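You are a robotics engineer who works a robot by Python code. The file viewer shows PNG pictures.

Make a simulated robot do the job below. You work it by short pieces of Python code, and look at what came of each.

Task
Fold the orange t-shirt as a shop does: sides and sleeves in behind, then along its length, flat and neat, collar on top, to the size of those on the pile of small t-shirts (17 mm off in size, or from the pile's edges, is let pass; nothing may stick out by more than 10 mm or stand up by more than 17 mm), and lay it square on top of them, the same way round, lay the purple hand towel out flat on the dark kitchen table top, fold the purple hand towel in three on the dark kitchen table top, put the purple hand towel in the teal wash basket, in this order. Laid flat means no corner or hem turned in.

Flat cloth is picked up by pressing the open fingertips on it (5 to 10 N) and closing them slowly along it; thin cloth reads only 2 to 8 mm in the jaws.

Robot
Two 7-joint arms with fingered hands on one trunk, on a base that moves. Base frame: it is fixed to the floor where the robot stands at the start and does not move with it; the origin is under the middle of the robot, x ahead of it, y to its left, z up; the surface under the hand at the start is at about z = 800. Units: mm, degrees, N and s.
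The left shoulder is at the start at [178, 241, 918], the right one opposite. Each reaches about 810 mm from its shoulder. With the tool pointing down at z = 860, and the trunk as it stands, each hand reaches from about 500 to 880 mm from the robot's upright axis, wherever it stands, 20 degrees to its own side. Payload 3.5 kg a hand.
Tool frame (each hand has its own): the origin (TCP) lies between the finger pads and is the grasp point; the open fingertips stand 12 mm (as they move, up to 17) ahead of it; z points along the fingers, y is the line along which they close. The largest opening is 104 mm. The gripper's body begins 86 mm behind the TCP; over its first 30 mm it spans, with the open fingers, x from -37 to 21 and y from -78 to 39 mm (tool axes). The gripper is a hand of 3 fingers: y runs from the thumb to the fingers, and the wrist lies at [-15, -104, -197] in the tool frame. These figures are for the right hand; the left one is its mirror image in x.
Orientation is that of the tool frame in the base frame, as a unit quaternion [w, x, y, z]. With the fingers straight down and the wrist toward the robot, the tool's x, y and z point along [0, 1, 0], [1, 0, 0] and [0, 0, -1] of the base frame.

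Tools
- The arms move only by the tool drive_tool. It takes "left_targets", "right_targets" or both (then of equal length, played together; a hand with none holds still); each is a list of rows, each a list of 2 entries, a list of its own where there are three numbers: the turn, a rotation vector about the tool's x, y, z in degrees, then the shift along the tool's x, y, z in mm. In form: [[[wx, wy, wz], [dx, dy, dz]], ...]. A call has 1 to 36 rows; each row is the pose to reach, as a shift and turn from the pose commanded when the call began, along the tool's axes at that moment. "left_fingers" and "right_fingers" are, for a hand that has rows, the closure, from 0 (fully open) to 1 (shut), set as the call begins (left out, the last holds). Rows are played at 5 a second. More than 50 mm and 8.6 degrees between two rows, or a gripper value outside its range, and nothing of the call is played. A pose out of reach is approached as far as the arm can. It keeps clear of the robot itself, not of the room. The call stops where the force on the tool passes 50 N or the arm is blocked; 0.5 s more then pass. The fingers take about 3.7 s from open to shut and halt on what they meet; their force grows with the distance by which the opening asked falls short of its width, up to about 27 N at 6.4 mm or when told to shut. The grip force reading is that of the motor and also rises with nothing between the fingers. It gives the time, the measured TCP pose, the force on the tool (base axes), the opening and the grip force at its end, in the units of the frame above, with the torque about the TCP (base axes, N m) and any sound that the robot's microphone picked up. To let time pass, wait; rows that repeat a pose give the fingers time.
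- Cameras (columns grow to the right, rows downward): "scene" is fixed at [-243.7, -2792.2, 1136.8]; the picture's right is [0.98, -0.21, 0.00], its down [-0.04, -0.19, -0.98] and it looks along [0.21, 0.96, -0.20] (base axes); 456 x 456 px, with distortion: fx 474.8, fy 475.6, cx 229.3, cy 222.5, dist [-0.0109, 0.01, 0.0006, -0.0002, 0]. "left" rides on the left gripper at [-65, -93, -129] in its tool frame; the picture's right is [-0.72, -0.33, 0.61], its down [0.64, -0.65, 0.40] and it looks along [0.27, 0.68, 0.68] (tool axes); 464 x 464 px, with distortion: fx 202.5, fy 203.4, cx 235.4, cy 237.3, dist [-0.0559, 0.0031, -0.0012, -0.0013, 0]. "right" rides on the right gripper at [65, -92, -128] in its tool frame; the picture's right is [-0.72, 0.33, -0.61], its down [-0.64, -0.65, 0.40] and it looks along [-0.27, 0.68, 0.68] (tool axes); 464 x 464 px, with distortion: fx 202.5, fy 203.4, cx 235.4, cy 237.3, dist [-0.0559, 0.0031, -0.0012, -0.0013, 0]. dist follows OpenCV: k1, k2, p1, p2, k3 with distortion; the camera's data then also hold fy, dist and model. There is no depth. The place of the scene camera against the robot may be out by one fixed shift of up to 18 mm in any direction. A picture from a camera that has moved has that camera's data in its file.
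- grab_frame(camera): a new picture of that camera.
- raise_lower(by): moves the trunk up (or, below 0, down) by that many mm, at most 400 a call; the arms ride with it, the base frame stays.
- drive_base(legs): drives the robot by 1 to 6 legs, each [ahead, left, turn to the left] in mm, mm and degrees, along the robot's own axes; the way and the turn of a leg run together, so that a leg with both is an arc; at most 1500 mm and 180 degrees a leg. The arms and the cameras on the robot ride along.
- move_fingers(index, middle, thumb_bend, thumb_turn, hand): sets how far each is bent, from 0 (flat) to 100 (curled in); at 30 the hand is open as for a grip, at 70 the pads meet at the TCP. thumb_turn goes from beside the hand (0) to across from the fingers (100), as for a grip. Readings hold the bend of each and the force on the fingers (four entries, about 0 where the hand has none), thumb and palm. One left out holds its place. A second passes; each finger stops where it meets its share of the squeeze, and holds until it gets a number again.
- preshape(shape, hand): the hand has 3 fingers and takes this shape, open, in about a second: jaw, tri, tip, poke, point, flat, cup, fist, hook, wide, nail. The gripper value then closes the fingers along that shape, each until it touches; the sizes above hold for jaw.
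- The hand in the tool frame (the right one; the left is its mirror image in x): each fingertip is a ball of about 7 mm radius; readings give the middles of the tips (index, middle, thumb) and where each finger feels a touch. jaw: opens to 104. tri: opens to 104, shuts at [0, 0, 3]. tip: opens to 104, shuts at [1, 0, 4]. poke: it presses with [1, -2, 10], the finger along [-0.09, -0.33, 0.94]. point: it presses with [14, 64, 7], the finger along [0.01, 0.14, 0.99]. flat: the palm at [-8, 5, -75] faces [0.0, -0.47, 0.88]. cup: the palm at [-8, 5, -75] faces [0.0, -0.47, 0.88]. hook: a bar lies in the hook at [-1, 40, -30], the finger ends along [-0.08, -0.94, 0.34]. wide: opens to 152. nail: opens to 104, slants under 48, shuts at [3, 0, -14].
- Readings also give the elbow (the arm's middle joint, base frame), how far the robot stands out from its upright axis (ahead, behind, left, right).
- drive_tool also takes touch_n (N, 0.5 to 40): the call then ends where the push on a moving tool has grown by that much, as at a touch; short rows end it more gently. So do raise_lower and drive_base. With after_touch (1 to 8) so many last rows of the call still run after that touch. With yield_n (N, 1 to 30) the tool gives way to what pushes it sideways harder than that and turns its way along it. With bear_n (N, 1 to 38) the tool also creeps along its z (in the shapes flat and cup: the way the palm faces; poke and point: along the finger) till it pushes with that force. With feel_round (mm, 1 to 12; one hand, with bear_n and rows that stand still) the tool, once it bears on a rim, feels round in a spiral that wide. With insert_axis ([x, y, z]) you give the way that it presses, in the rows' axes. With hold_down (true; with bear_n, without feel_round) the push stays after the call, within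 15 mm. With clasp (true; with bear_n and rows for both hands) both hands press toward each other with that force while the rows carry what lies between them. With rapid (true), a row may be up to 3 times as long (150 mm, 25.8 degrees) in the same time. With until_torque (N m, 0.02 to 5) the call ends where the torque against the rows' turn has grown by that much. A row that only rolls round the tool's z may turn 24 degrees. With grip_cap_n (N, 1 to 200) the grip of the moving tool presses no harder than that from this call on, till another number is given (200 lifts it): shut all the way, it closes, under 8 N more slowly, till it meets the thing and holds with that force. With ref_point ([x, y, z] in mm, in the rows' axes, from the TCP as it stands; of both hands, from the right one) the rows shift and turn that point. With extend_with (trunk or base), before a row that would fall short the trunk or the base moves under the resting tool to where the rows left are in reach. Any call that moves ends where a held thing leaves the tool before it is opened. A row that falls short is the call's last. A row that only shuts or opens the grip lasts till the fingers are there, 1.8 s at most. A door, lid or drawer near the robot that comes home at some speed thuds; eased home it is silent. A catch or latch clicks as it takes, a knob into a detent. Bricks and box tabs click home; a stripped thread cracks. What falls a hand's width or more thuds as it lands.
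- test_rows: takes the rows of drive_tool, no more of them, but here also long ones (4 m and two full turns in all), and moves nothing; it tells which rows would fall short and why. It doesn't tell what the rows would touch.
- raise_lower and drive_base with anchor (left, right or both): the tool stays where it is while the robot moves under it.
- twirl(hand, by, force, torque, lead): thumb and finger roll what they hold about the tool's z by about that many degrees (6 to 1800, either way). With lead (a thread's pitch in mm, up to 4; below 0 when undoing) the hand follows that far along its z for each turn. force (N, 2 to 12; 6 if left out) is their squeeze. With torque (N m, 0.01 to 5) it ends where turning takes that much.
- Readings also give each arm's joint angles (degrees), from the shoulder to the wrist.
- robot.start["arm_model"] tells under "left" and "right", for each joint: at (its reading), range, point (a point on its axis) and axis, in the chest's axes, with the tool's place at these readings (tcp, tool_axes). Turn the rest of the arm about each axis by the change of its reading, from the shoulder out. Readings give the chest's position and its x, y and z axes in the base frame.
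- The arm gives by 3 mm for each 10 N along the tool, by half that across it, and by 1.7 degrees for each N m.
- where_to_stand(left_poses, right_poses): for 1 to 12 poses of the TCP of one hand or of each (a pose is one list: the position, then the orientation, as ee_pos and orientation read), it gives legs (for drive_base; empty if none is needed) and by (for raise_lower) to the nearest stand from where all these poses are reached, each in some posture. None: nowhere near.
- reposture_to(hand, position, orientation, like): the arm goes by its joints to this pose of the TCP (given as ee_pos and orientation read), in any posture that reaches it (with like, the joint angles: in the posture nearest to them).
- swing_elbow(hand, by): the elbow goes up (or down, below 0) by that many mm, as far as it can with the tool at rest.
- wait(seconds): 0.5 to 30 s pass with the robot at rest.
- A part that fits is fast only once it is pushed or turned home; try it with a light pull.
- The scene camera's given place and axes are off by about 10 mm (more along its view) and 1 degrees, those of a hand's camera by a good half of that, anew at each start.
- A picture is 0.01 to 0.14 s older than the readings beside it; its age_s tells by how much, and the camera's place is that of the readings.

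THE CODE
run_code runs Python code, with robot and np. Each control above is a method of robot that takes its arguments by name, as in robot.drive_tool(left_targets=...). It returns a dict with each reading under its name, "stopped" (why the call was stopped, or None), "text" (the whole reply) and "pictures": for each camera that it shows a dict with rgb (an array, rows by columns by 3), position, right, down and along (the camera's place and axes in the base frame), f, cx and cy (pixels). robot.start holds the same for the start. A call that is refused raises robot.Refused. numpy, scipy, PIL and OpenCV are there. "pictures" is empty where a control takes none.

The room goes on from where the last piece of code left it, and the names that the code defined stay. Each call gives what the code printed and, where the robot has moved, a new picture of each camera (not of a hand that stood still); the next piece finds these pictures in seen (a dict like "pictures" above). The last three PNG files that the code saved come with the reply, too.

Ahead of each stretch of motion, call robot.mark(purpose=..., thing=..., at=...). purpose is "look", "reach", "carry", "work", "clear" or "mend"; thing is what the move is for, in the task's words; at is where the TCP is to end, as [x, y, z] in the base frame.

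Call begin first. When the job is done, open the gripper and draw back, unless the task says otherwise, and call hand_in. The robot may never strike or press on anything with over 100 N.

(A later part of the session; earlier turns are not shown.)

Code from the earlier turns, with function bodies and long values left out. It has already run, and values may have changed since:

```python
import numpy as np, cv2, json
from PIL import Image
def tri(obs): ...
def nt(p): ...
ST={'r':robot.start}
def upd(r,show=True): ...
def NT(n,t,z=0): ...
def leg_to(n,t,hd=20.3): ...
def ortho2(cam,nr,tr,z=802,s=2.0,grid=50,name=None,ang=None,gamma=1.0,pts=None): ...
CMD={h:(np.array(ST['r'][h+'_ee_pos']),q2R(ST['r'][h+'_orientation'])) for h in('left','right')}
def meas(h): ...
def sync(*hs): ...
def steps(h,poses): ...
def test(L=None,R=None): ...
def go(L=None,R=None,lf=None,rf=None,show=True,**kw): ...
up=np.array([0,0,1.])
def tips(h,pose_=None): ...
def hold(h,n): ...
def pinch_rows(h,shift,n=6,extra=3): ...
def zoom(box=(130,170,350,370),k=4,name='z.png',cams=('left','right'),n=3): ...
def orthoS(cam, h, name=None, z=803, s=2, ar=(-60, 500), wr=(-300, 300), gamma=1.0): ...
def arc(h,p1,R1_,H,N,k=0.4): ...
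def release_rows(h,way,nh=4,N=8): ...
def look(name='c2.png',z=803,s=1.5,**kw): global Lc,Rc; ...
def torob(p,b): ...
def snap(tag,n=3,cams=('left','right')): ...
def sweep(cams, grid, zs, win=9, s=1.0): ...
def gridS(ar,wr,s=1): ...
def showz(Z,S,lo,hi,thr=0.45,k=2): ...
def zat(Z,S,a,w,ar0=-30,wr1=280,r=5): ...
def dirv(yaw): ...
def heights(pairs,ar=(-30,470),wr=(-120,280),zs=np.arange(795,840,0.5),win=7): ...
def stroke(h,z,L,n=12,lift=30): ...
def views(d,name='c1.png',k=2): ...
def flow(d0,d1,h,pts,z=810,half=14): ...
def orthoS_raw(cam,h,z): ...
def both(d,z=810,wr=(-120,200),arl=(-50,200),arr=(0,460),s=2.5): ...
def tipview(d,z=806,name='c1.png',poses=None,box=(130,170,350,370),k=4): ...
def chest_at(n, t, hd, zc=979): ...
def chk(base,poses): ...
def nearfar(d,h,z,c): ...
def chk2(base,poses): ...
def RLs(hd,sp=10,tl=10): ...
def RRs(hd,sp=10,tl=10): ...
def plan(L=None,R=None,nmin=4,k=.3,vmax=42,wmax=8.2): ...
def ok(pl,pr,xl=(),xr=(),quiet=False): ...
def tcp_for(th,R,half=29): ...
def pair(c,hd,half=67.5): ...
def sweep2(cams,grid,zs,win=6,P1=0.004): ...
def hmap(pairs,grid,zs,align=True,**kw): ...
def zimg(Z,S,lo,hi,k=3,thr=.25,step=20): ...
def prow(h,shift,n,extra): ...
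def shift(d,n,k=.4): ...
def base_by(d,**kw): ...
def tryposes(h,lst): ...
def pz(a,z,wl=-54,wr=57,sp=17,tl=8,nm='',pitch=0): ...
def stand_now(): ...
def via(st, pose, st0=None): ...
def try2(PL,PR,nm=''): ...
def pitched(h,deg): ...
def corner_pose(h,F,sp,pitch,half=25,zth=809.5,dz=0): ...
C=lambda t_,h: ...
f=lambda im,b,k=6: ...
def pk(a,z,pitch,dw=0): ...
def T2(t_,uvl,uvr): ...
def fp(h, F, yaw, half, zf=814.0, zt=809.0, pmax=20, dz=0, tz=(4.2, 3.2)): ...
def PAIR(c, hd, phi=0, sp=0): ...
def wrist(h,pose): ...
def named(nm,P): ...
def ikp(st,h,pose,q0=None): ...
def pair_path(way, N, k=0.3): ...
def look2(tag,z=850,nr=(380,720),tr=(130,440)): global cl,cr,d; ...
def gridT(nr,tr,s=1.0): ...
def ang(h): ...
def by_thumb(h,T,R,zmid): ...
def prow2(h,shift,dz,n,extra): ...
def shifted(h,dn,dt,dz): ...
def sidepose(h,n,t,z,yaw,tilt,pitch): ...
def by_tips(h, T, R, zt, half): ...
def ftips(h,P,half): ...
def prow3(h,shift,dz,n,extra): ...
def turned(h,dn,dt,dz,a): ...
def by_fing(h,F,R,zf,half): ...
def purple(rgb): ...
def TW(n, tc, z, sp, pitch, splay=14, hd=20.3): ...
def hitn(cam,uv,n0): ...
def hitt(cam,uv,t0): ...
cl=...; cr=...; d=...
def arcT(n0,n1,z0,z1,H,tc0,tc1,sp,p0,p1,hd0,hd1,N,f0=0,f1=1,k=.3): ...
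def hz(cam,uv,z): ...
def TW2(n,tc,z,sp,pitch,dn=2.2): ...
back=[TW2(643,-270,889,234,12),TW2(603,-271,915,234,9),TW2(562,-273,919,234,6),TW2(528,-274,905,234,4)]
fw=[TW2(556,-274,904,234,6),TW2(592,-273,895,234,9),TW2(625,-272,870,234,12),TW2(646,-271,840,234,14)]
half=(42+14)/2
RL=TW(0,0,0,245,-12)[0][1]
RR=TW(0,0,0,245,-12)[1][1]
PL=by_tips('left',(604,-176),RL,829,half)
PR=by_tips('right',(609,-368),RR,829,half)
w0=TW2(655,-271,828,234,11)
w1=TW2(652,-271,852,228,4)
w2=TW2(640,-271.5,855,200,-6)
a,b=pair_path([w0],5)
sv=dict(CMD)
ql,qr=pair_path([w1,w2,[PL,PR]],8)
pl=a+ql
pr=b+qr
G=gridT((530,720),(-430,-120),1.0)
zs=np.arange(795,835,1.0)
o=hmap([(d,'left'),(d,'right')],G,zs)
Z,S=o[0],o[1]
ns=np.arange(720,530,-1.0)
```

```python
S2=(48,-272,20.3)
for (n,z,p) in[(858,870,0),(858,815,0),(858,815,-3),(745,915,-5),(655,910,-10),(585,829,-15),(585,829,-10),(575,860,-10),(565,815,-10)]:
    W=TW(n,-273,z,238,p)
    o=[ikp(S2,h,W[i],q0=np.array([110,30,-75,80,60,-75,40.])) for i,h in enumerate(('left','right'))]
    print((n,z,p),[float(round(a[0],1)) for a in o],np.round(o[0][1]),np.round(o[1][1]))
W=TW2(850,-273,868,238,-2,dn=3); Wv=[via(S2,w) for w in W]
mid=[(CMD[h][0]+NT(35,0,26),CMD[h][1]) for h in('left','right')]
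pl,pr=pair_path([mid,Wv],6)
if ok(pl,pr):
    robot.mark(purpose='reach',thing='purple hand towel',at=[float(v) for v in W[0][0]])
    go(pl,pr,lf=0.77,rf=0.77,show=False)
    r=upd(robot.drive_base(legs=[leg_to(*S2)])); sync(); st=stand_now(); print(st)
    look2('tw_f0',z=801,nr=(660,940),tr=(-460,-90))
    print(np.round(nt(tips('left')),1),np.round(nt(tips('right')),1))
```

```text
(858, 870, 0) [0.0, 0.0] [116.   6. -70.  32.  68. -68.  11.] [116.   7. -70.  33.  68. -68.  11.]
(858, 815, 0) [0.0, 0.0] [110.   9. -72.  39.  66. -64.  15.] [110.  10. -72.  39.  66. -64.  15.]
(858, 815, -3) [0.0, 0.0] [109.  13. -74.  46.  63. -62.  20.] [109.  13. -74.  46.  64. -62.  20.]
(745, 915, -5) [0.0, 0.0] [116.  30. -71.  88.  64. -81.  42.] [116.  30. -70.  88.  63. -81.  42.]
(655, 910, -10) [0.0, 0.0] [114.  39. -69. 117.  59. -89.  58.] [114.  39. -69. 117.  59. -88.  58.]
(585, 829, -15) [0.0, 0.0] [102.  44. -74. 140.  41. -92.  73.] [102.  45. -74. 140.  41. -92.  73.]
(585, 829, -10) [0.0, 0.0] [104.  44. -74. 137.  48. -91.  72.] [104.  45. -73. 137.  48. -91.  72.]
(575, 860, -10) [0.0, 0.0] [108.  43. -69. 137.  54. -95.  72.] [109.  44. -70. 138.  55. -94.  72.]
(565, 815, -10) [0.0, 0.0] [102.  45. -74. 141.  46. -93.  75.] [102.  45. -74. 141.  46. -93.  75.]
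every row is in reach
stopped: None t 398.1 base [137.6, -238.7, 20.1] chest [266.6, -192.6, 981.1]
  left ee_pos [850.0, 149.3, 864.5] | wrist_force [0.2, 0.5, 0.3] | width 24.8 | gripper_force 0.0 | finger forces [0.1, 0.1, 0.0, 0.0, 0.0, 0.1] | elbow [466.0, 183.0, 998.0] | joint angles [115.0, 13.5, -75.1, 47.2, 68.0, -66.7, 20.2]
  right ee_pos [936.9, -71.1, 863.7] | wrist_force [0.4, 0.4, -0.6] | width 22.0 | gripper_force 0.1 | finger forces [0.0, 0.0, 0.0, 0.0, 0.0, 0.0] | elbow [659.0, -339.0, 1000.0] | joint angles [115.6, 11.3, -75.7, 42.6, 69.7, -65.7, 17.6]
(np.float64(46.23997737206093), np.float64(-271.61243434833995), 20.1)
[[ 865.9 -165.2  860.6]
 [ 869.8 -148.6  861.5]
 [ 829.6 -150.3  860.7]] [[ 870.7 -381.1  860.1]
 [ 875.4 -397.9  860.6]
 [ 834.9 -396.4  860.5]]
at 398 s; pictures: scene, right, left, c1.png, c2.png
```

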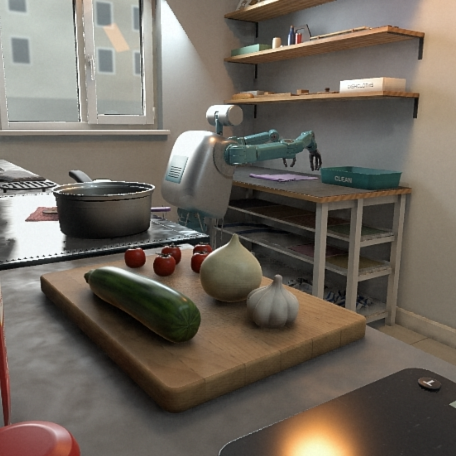

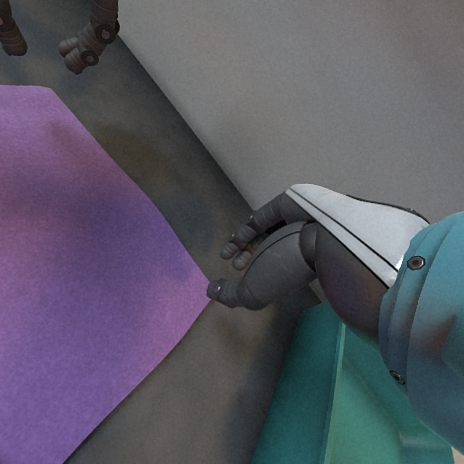

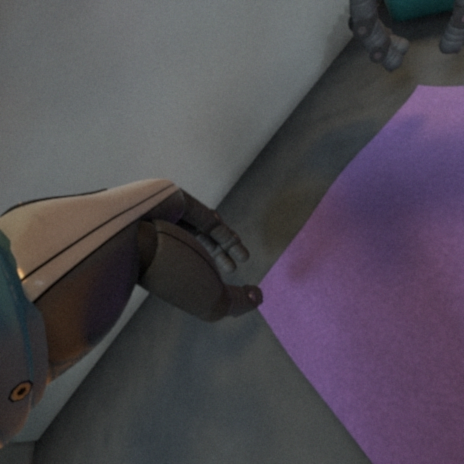

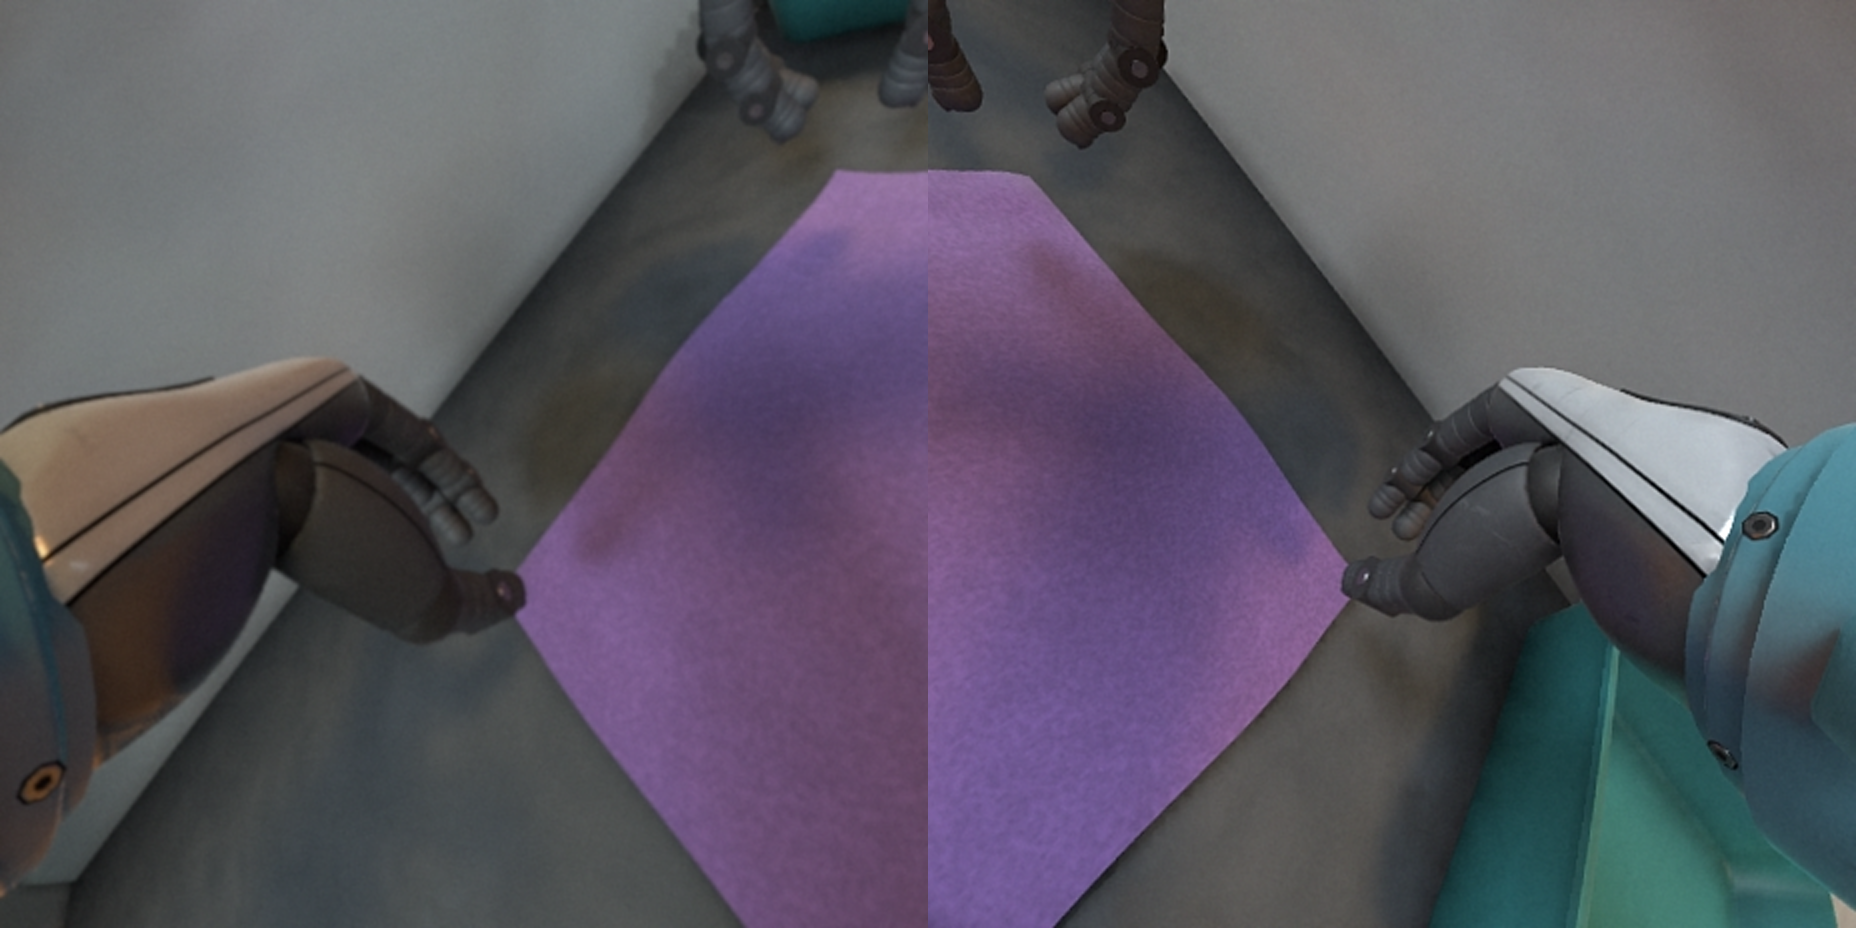

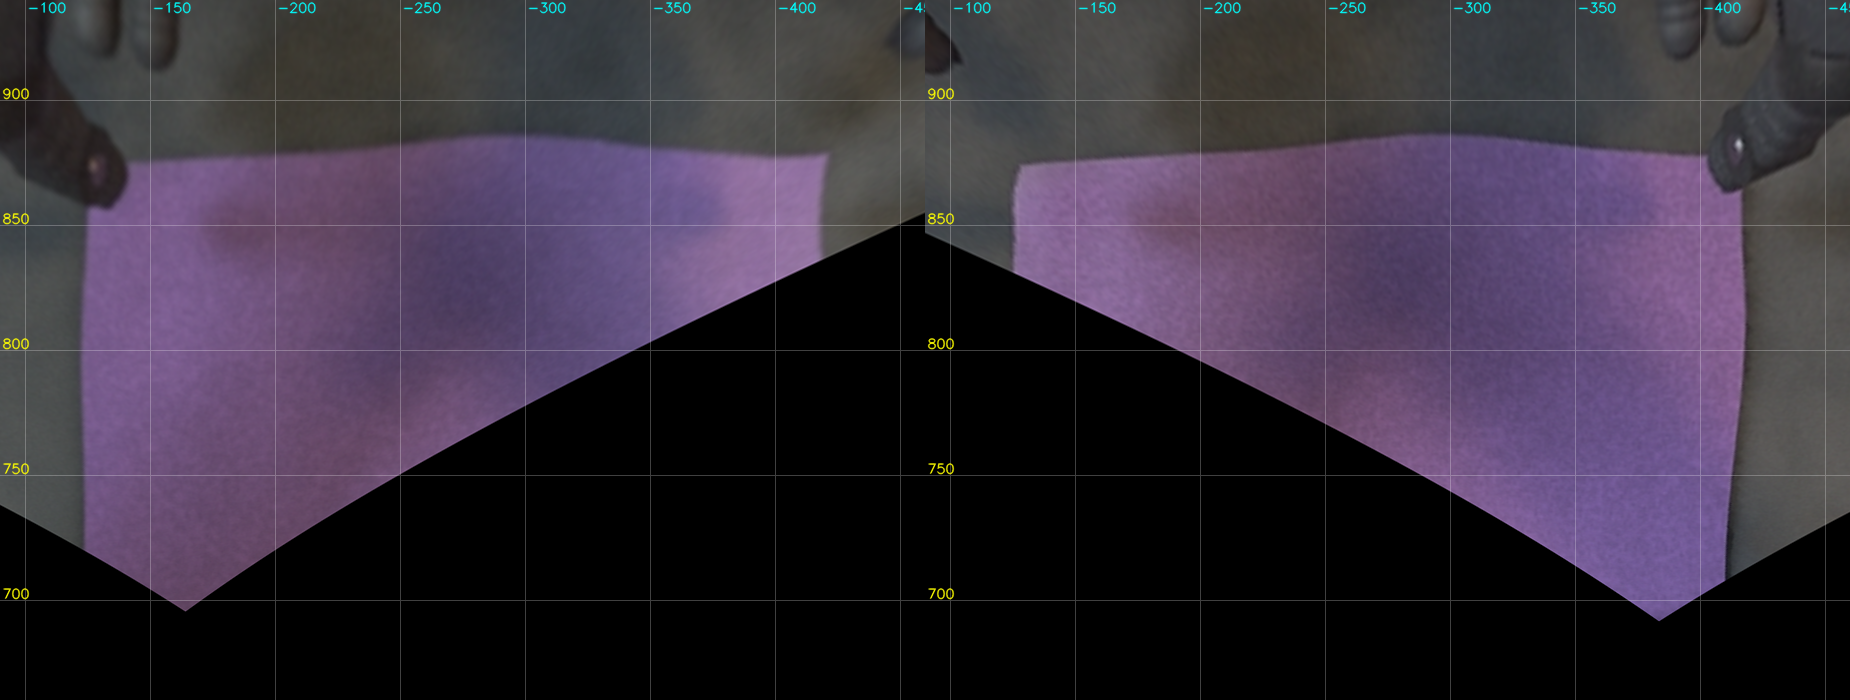

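```python
half=(23.5+14)/2
RL=TW(0,0,0,245,0)[0][1]; RR=TW(0,0,0,245,0)[1][1]
PL=by_fing('left',(871.5,-156),RL,815.5,half); PR=by_fing('right',(874.5,-389),RR,815.5,half)
print(np.round(nt(PL[0])),np.round(nt(PR[0])))
pl,pr=pair_path([[PL,PR]],5)
if ok(pl,pr,[(PL[0]-up*7,RL)],[(PR[0]-up*7,RR)]):
    robot.mark(purpose='reach',thing='purple hand towel',at=[float(v) for v in PL[0]])
    go(pl,pr,show=False)
    look2('tw_f1',z=801,nr=(760,940),tr=(-460,-90))
    print(np.round(nt(tips('left')),1),np.round(nt(tips('right')),1))
```

```text
[ 853. -154.  819.] [ 856. -391.  819.]
every row is in reach
[[ 868.4 -163.6  815.5]
 [ 872.3 -146.9  816.3]
 [ 832.2 -148.6  816.9]] [[ 870.9 -381.   815.7]
 [ 875.7 -397.8  816. ]
 [ 835.2 -396.3  817. ]]
at 400 s; pictures: scene, right, left, c1.png, c2.png
```

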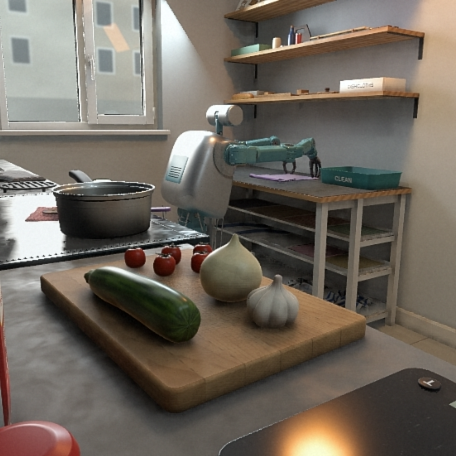

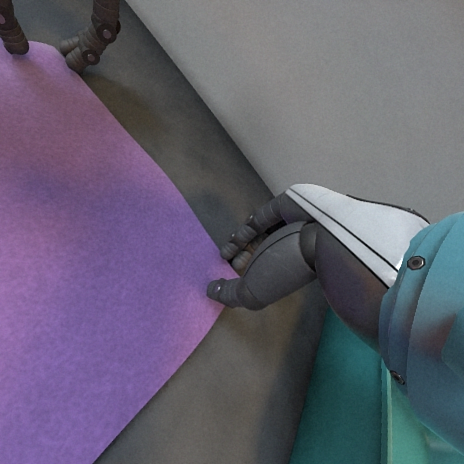

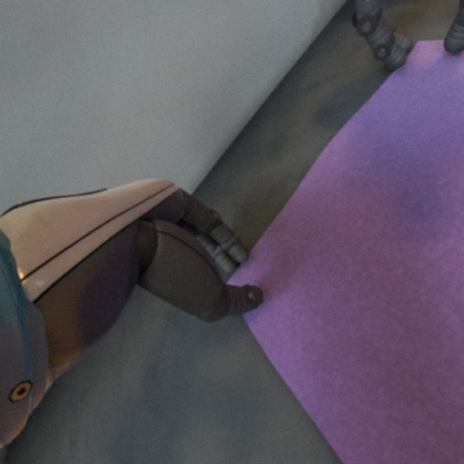

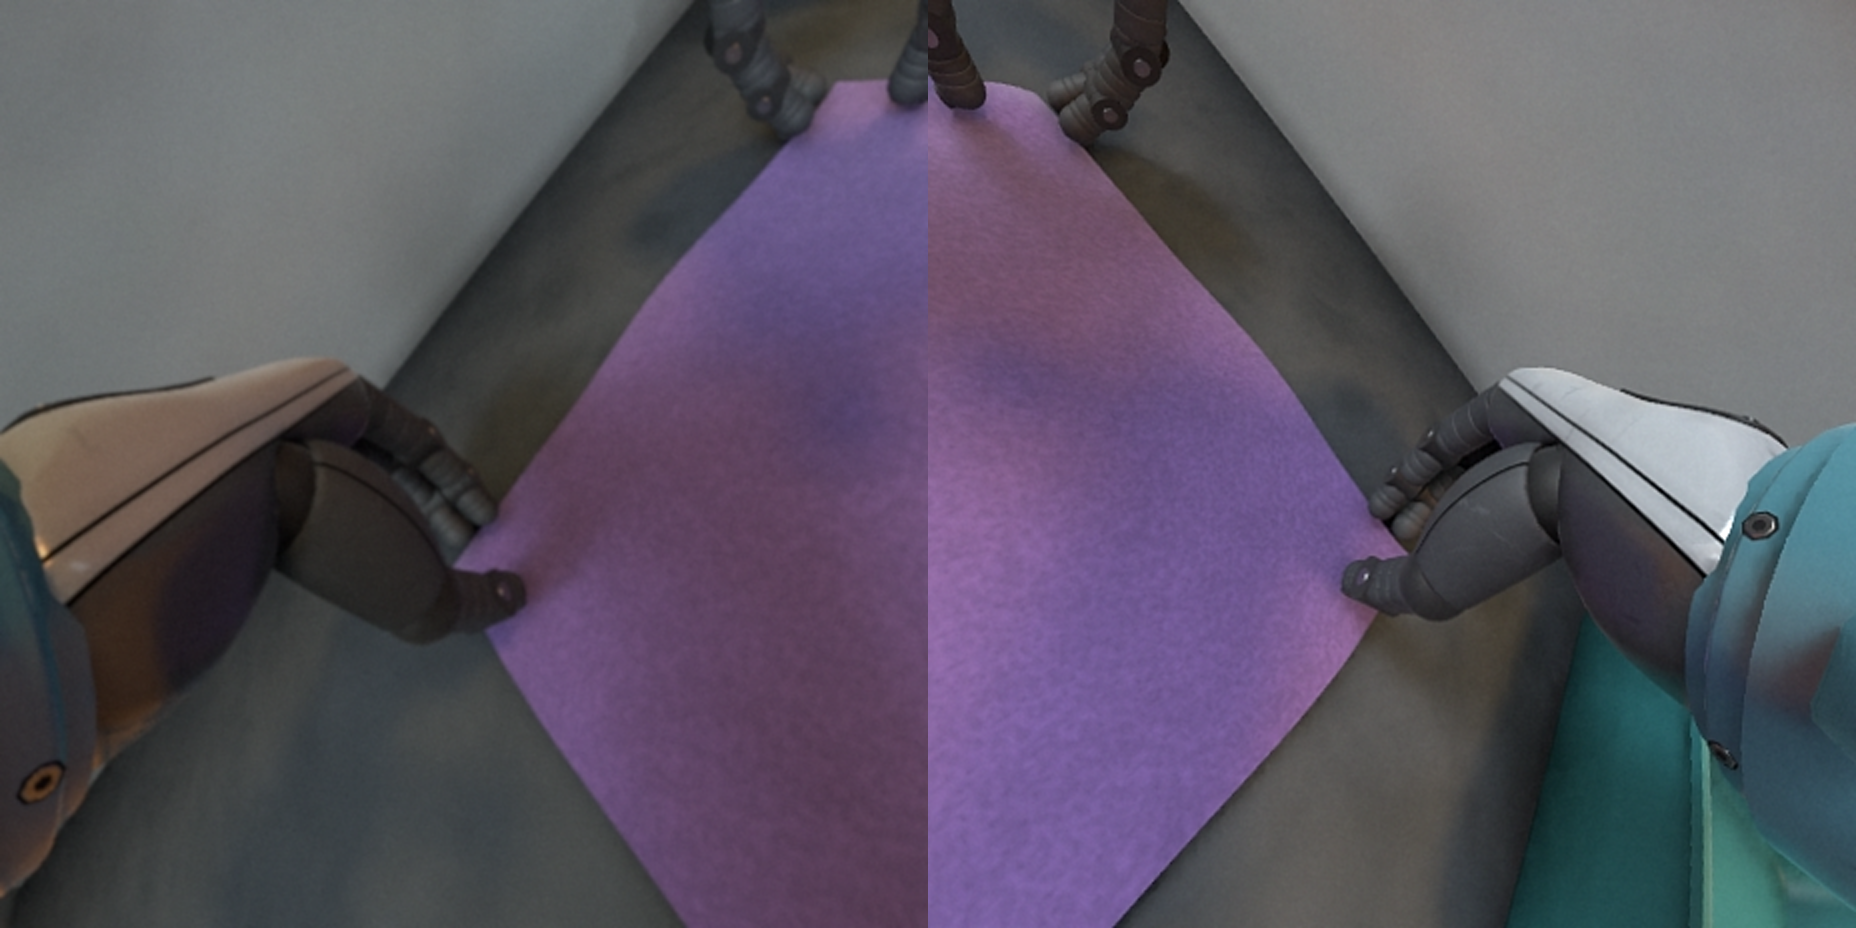

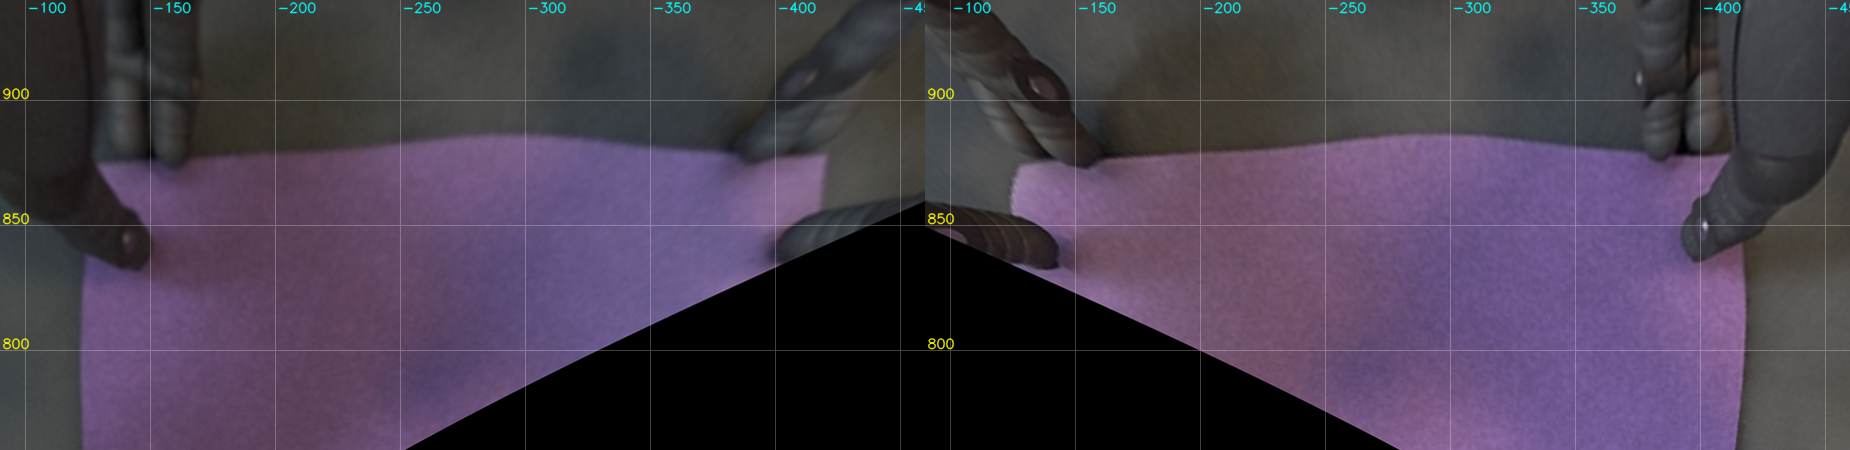

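```python
robot.mark(purpose='work',thing='purple hand towel',at=[float(v) for v in PL[0]+NT(-10,0,-5)])
go([shifted('left',-2.5,0,0)]*2,[shifted('right',-3.5,0,0)]*2,bear_n=6)
def prow2(h,dn,dt,n,extra):
    p,R=CMD[h]; return [(p+NT(dn,dt,0)*min(1,(i+1)/n),R) for i in range(n+extra)]
go(prow2('left',-7,-2,5,3),prow2('right',-7,2,5,3),lf=1,rf=1,bear_n=6)
look2('tw_f2',z=801,nr=(760,940),tr=(-460,-90))
print(np.round(nt(tips('left')),1),np.round(nt(tips('right')),1)); print({h:np.round(nt(meas(h)[0]),1) for h in CMD})
```

```text
stopped: None t 401.1 base [138.1, -238.5, 20.1] chest [266.5, -192.6, 981.3]
  left ee_pos [849.9, 150.6, 815.8] | wrist_force [-0.3, 0.7, 0.8] | width 24.8 | gripper_force 0.0 | finger forces [0.0, 0.1, 0.1, 0.0, 0.0, 0.0] | elbow [469.0, 181.0, 973.0] | joint angles [110.3, 12.9, -75.0, 45.6, 67.0, -64.1, 19.4]
  right ee_pos [933.9, -71.5, 815.4] | wrist_force [1.0, 0.3, 1.5] | width 22.0 | gripper_force 0.1 | finger forces [0.0, 0.0, 0.0, 0.0, 0.0, 0.1] | elbow [662.0, -341.0, 975.0] | joint angles [110.7, 12.0, -76.1, 44.3, 67.7, -63.3, 19.0]
stopped: None t 403.2 base [138.1, -238.6, 20.1] chest [265.6, -193.0, 981.4]
  left ee_pos [843.3, 145.1, 815.4] | wrist_force [0.3, -0.1, 6.1] | width 0.0 | gripper_force 26.6 | finger forces [0.0, 0.0, 0.0, 0.1, 0.1, 0.1] | elbow [463.9, 189.0, 970.0] | joint angles [109.8, 14.7, -75.2, 50.1, 66.1, -64.8, 22.2]
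  right ee_pos [926.7, -72.1, 815.5] | wrist_force [-0.2, -0.6, 5.5] | width 0.0 | gripper_force 26.7 | finger forces [0.0, 0.0, 0.0, 0.0, 0.0, 0.1] | elbow [664.0, -350.0, 973.0] | joint angles [110.3, 13.7, -76.3, 48.6, 66.6, -63.9, 21.8]
[[ 846.3 -164.2  810.2]
 [ 848.2 -146.9  813.3]
 [ 833.5 -154.3  812.1]] [[ 841.3 -384.8  813.2]
 [ 852.4 -398.2  810.7]
 [ 838.4 -392.   812.1]]
{'left': array([ 841.3, -156.5,  815.4]), 'right': array([ 844.1, -389.1,  815.5])}
at 403 s; pictures: scene, right, left, c1.png, c2.png
```

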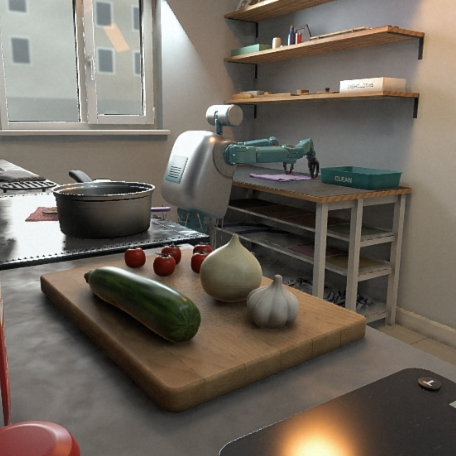

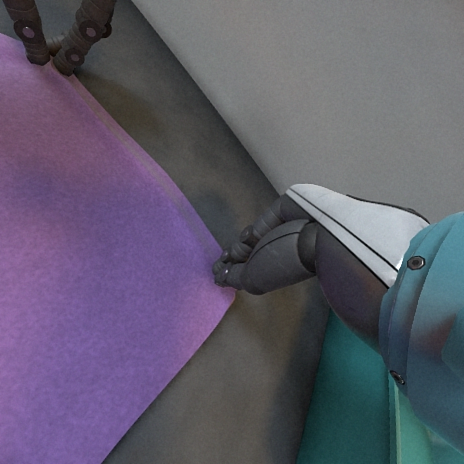

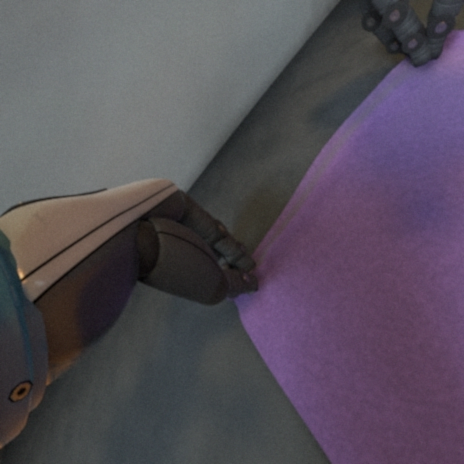

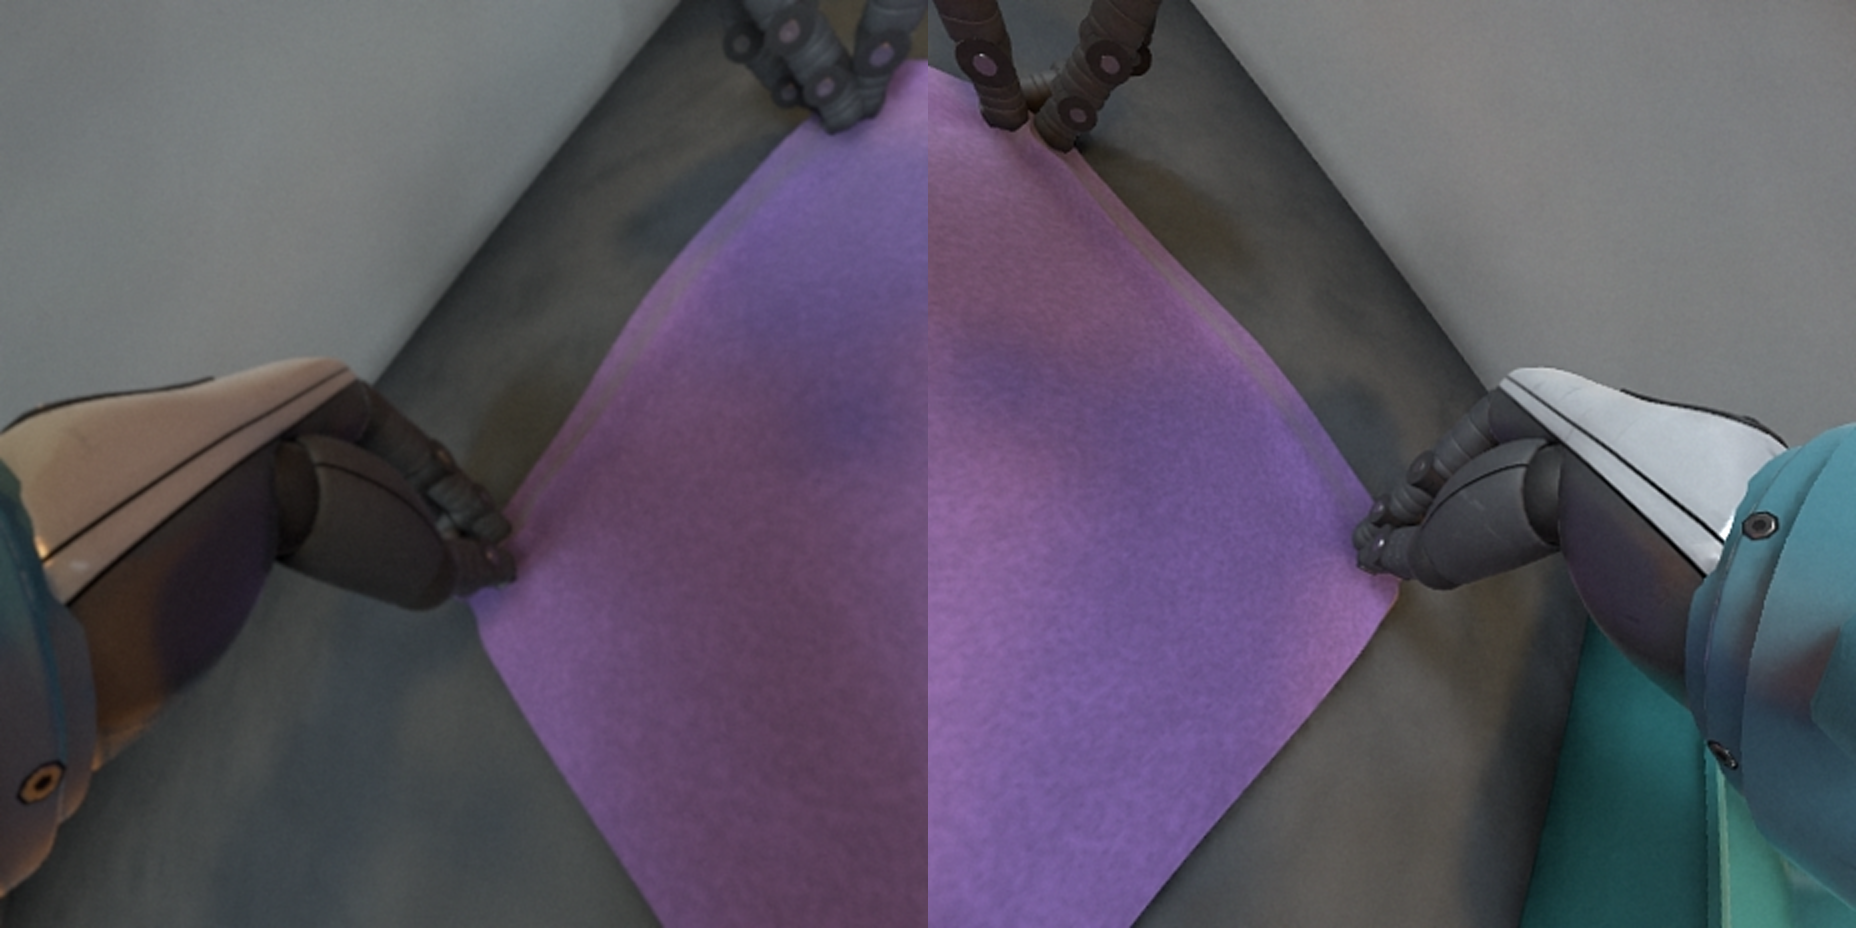

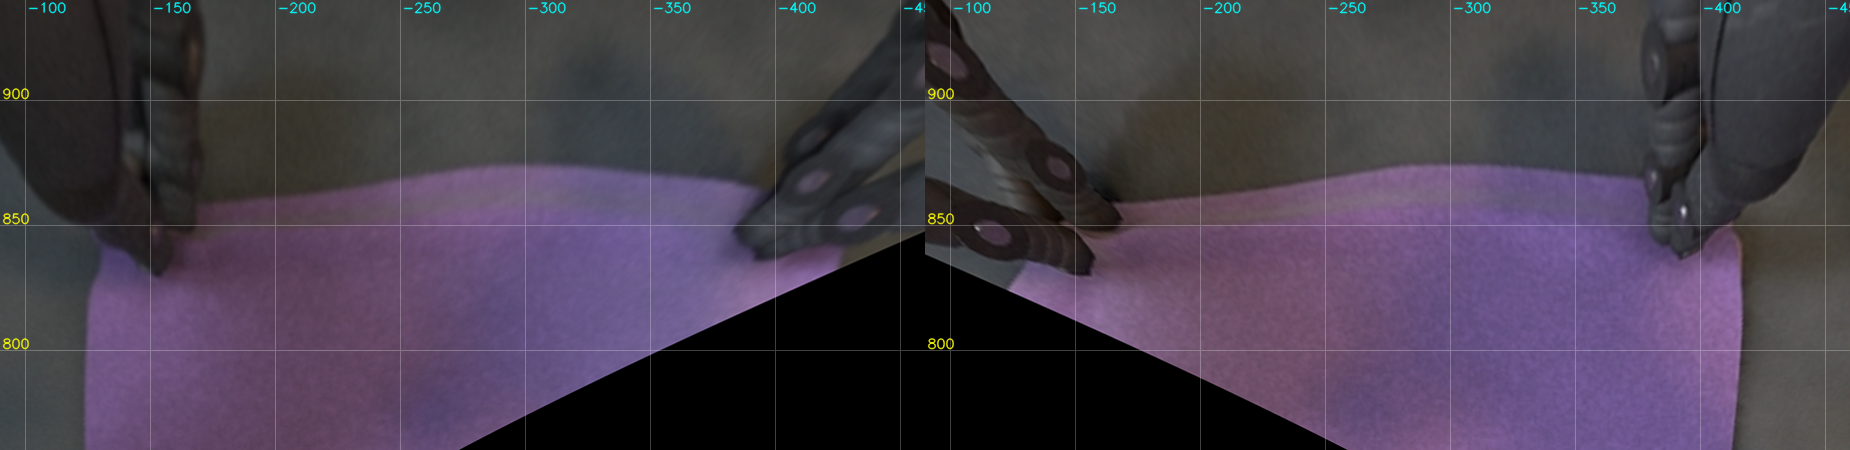

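```python
sp=232.5
way=[TW2(828,-273,843,sp,-1,1.5),TW2(795,-273,881,sp,-3,1.5),TW2(750,-273,909,sp,-5,1.5),TW2(702,-273,919,sp,-7,1.3),TW2(659,-272.5,909,sp,-9,1.2),TW2(621,-272,879,sp,-11,1),TW2(597,-272,846,sp,-12,1)]
pl,pr=pair_path(way,15)
print([tuple(np.round(nt(p[0])).astype(int).tolist()) for p in pl]); print(steps('left',pl),steps('right',pr))
if ok(pl,pr):
    robot.mark(purpose='work',thing='purple hand towel',at=[float(v) for v in pl[-1][0]])
    go(pl,pr)
    look2('tw_f3',z=810,nr=(480,780),tr=(-460,-90))
```

```text
[(834, -157, 830), (825, -157, 845), (813, -157, 861), (798, -157, 877), (781, -157, 891), (760, -157, 904), (738, -157, 912), (713, -157, 918), (689, -157, 918), (665, -156, 912), (646, -156, 902), (629, -156, 888), (615, -156, 874), (605, -156, 860), (596, -156, 846)]
(np.float64(24.98209905336798), np.float64(1.0807769181612688)) (np.float64(25.206357308855242), np.float64(1.080776918161267))
every row is in reach
stopped: None t 406.8 base [138.1, -238.5, 20.1] chest [266.4, -192.7, 981.7]
  left ee_pos [613.6, 60.8, 842.5] | wrist_force [0.3, 0.7, 1.3] | width 0.0 | gripper_force 3.2 | finger forces [0.1, 0.0, 0.1, 0.0, 0.0, 0.0] | elbow [356.0, 300.0, 966.0] | joint angles [108.1, 44.4, -76.5, 135.4, 48.1, -89.2, 72.7]
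  right ee_pos [695.1, -155.9, 844.3] | wrist_force [-0.2, 0.3, -0.2] | width 0.0 | gripper_force 27.2 | finger forces [0.0, 0.0, 0.0, 0.1, 0.0, 0.0] | elbow [655.0, -507.0, 974.0] | joint angles [110.2, 43.7, -78.2, 134.4, 49.3, -88.1, 73.2]
at 407 s; pictures: scene, right, left, c1.png, c2.png
```

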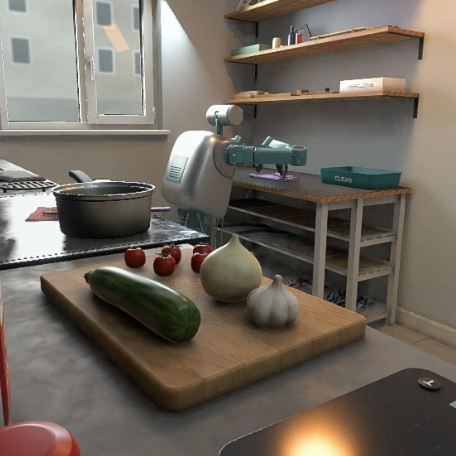

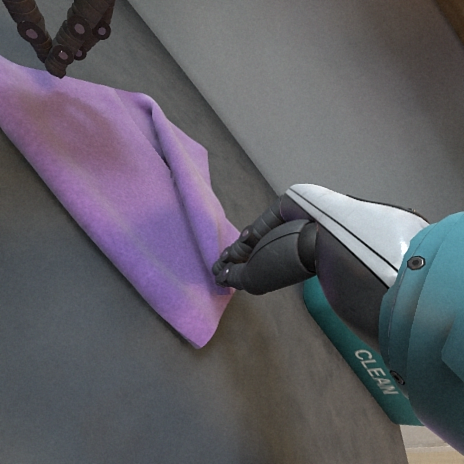

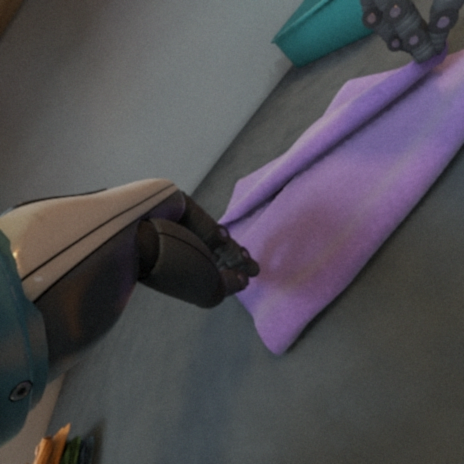

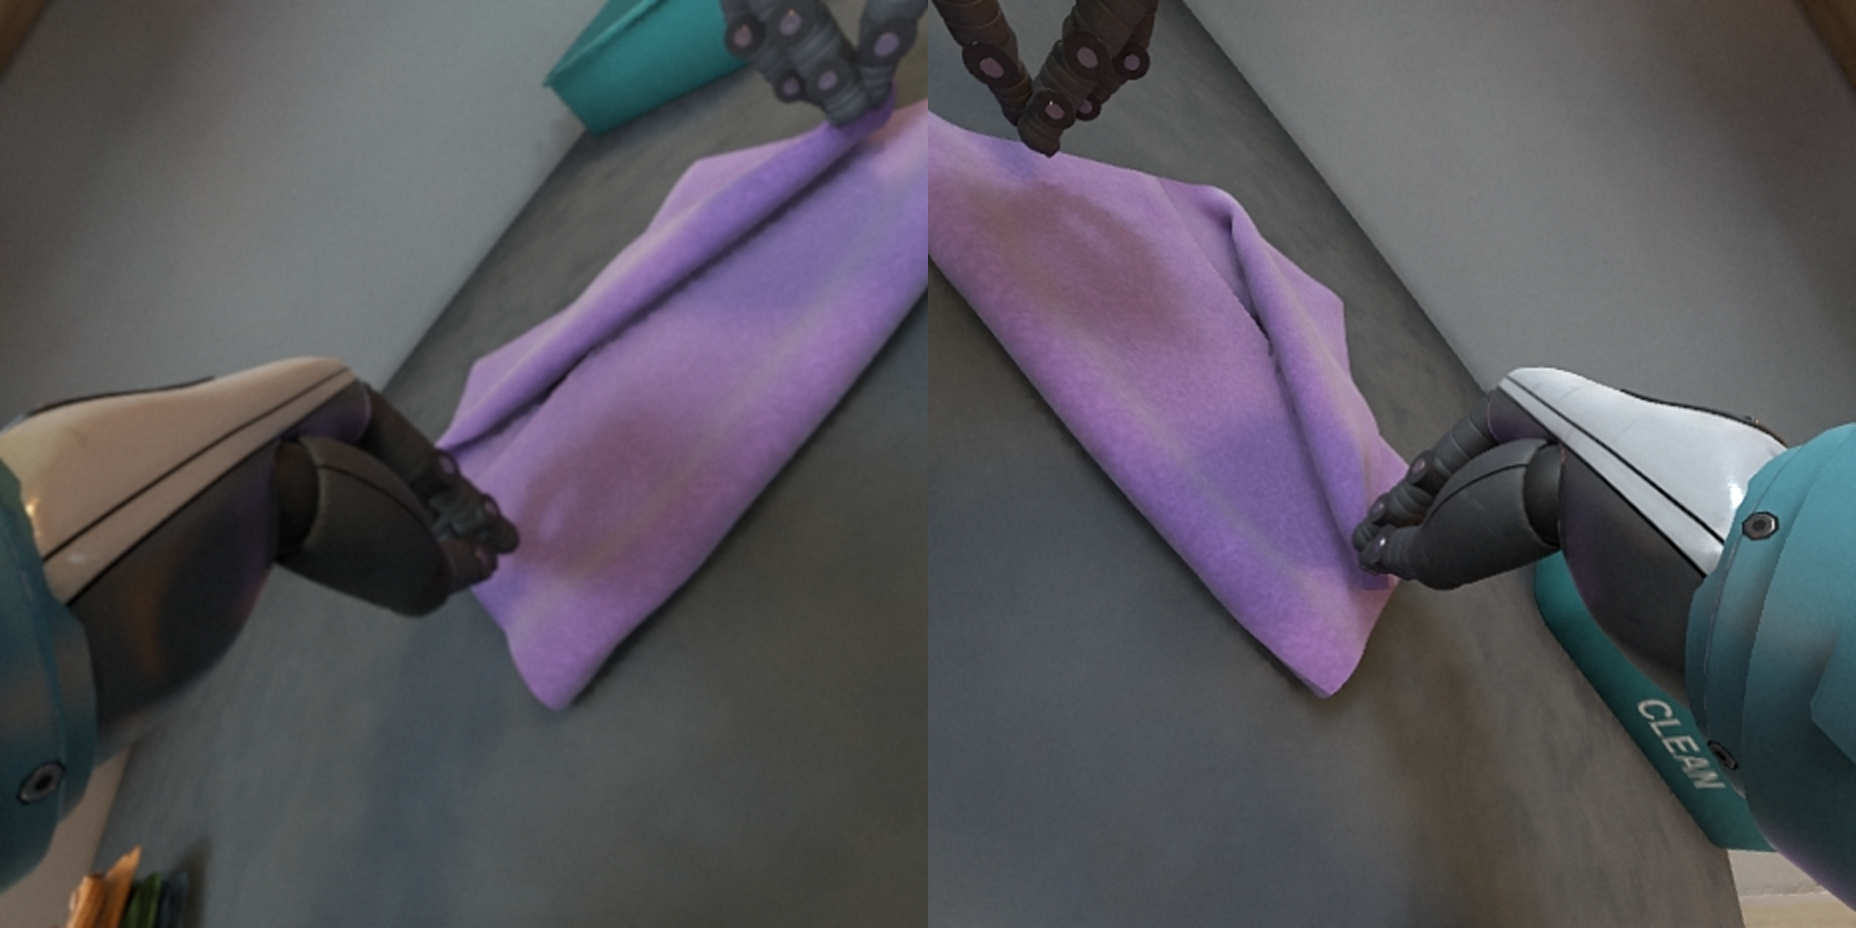

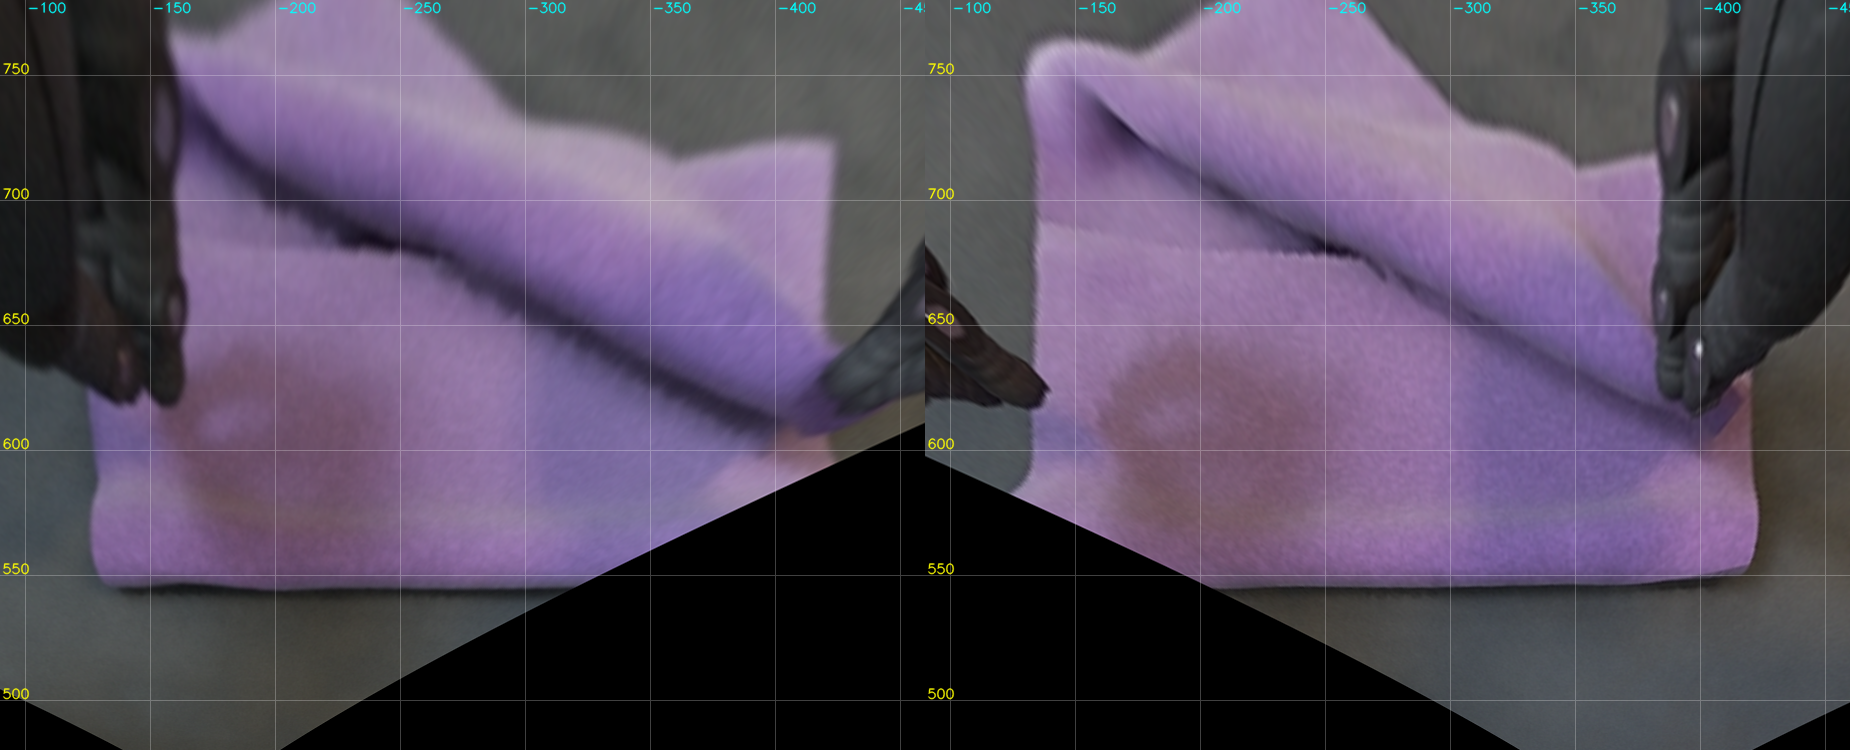

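```python
a=ortho2(cl,(620,900),(-460,-90),z=803,s=2.5); b=ortho2(cr,(620,900),(-460,-90),z=803,s=2.5)
Image.fromarray(np.hstack([a,b])).save('c2.png')
d=snap('tw_f3b',6)
A=d['left']['rgb'][60:260,200:440]; B=d['right']['rgb'][70:270,90:290]
Image.fromarray(np.hstack([cv2.resize(A,None,fx=4.3,fy=4.3,interpolation=cv2.INTER_CUBIC),cv2.resize(B,None,fx=4.3,fy=4.3,interpolation=cv2.INTER_CUBIC)])).save('c1.png')
p,e=tri([(cl,(237.5,181)),(cr,(207.5,151))]); print(np.round(nt(p),1),e)
print(ST['r']['left_fingertips'],ST['r']['left_bend'],ST['r']['right_fingertips'],ST['r']['right_bend'])
```

```text
[ 826.7 -234.8  801.5] [array([-0.1, -0.1]), array([-0.1,  0.1])]
[[-8.2, 0.2, 2.6], [11.8, 5.1, 4.8], [3.0, -2.1, -0.5]] [71.0, 70.0, 73.0, 100.0] [[4.9, -1.7, 2.3], [-10.8, 6.3, 5.1], [-2.4, -6.9, 3.1]] [72.0, 69.0, 70.0, 100.0]
at 407 s; pictures: c2.png, c1.png
```

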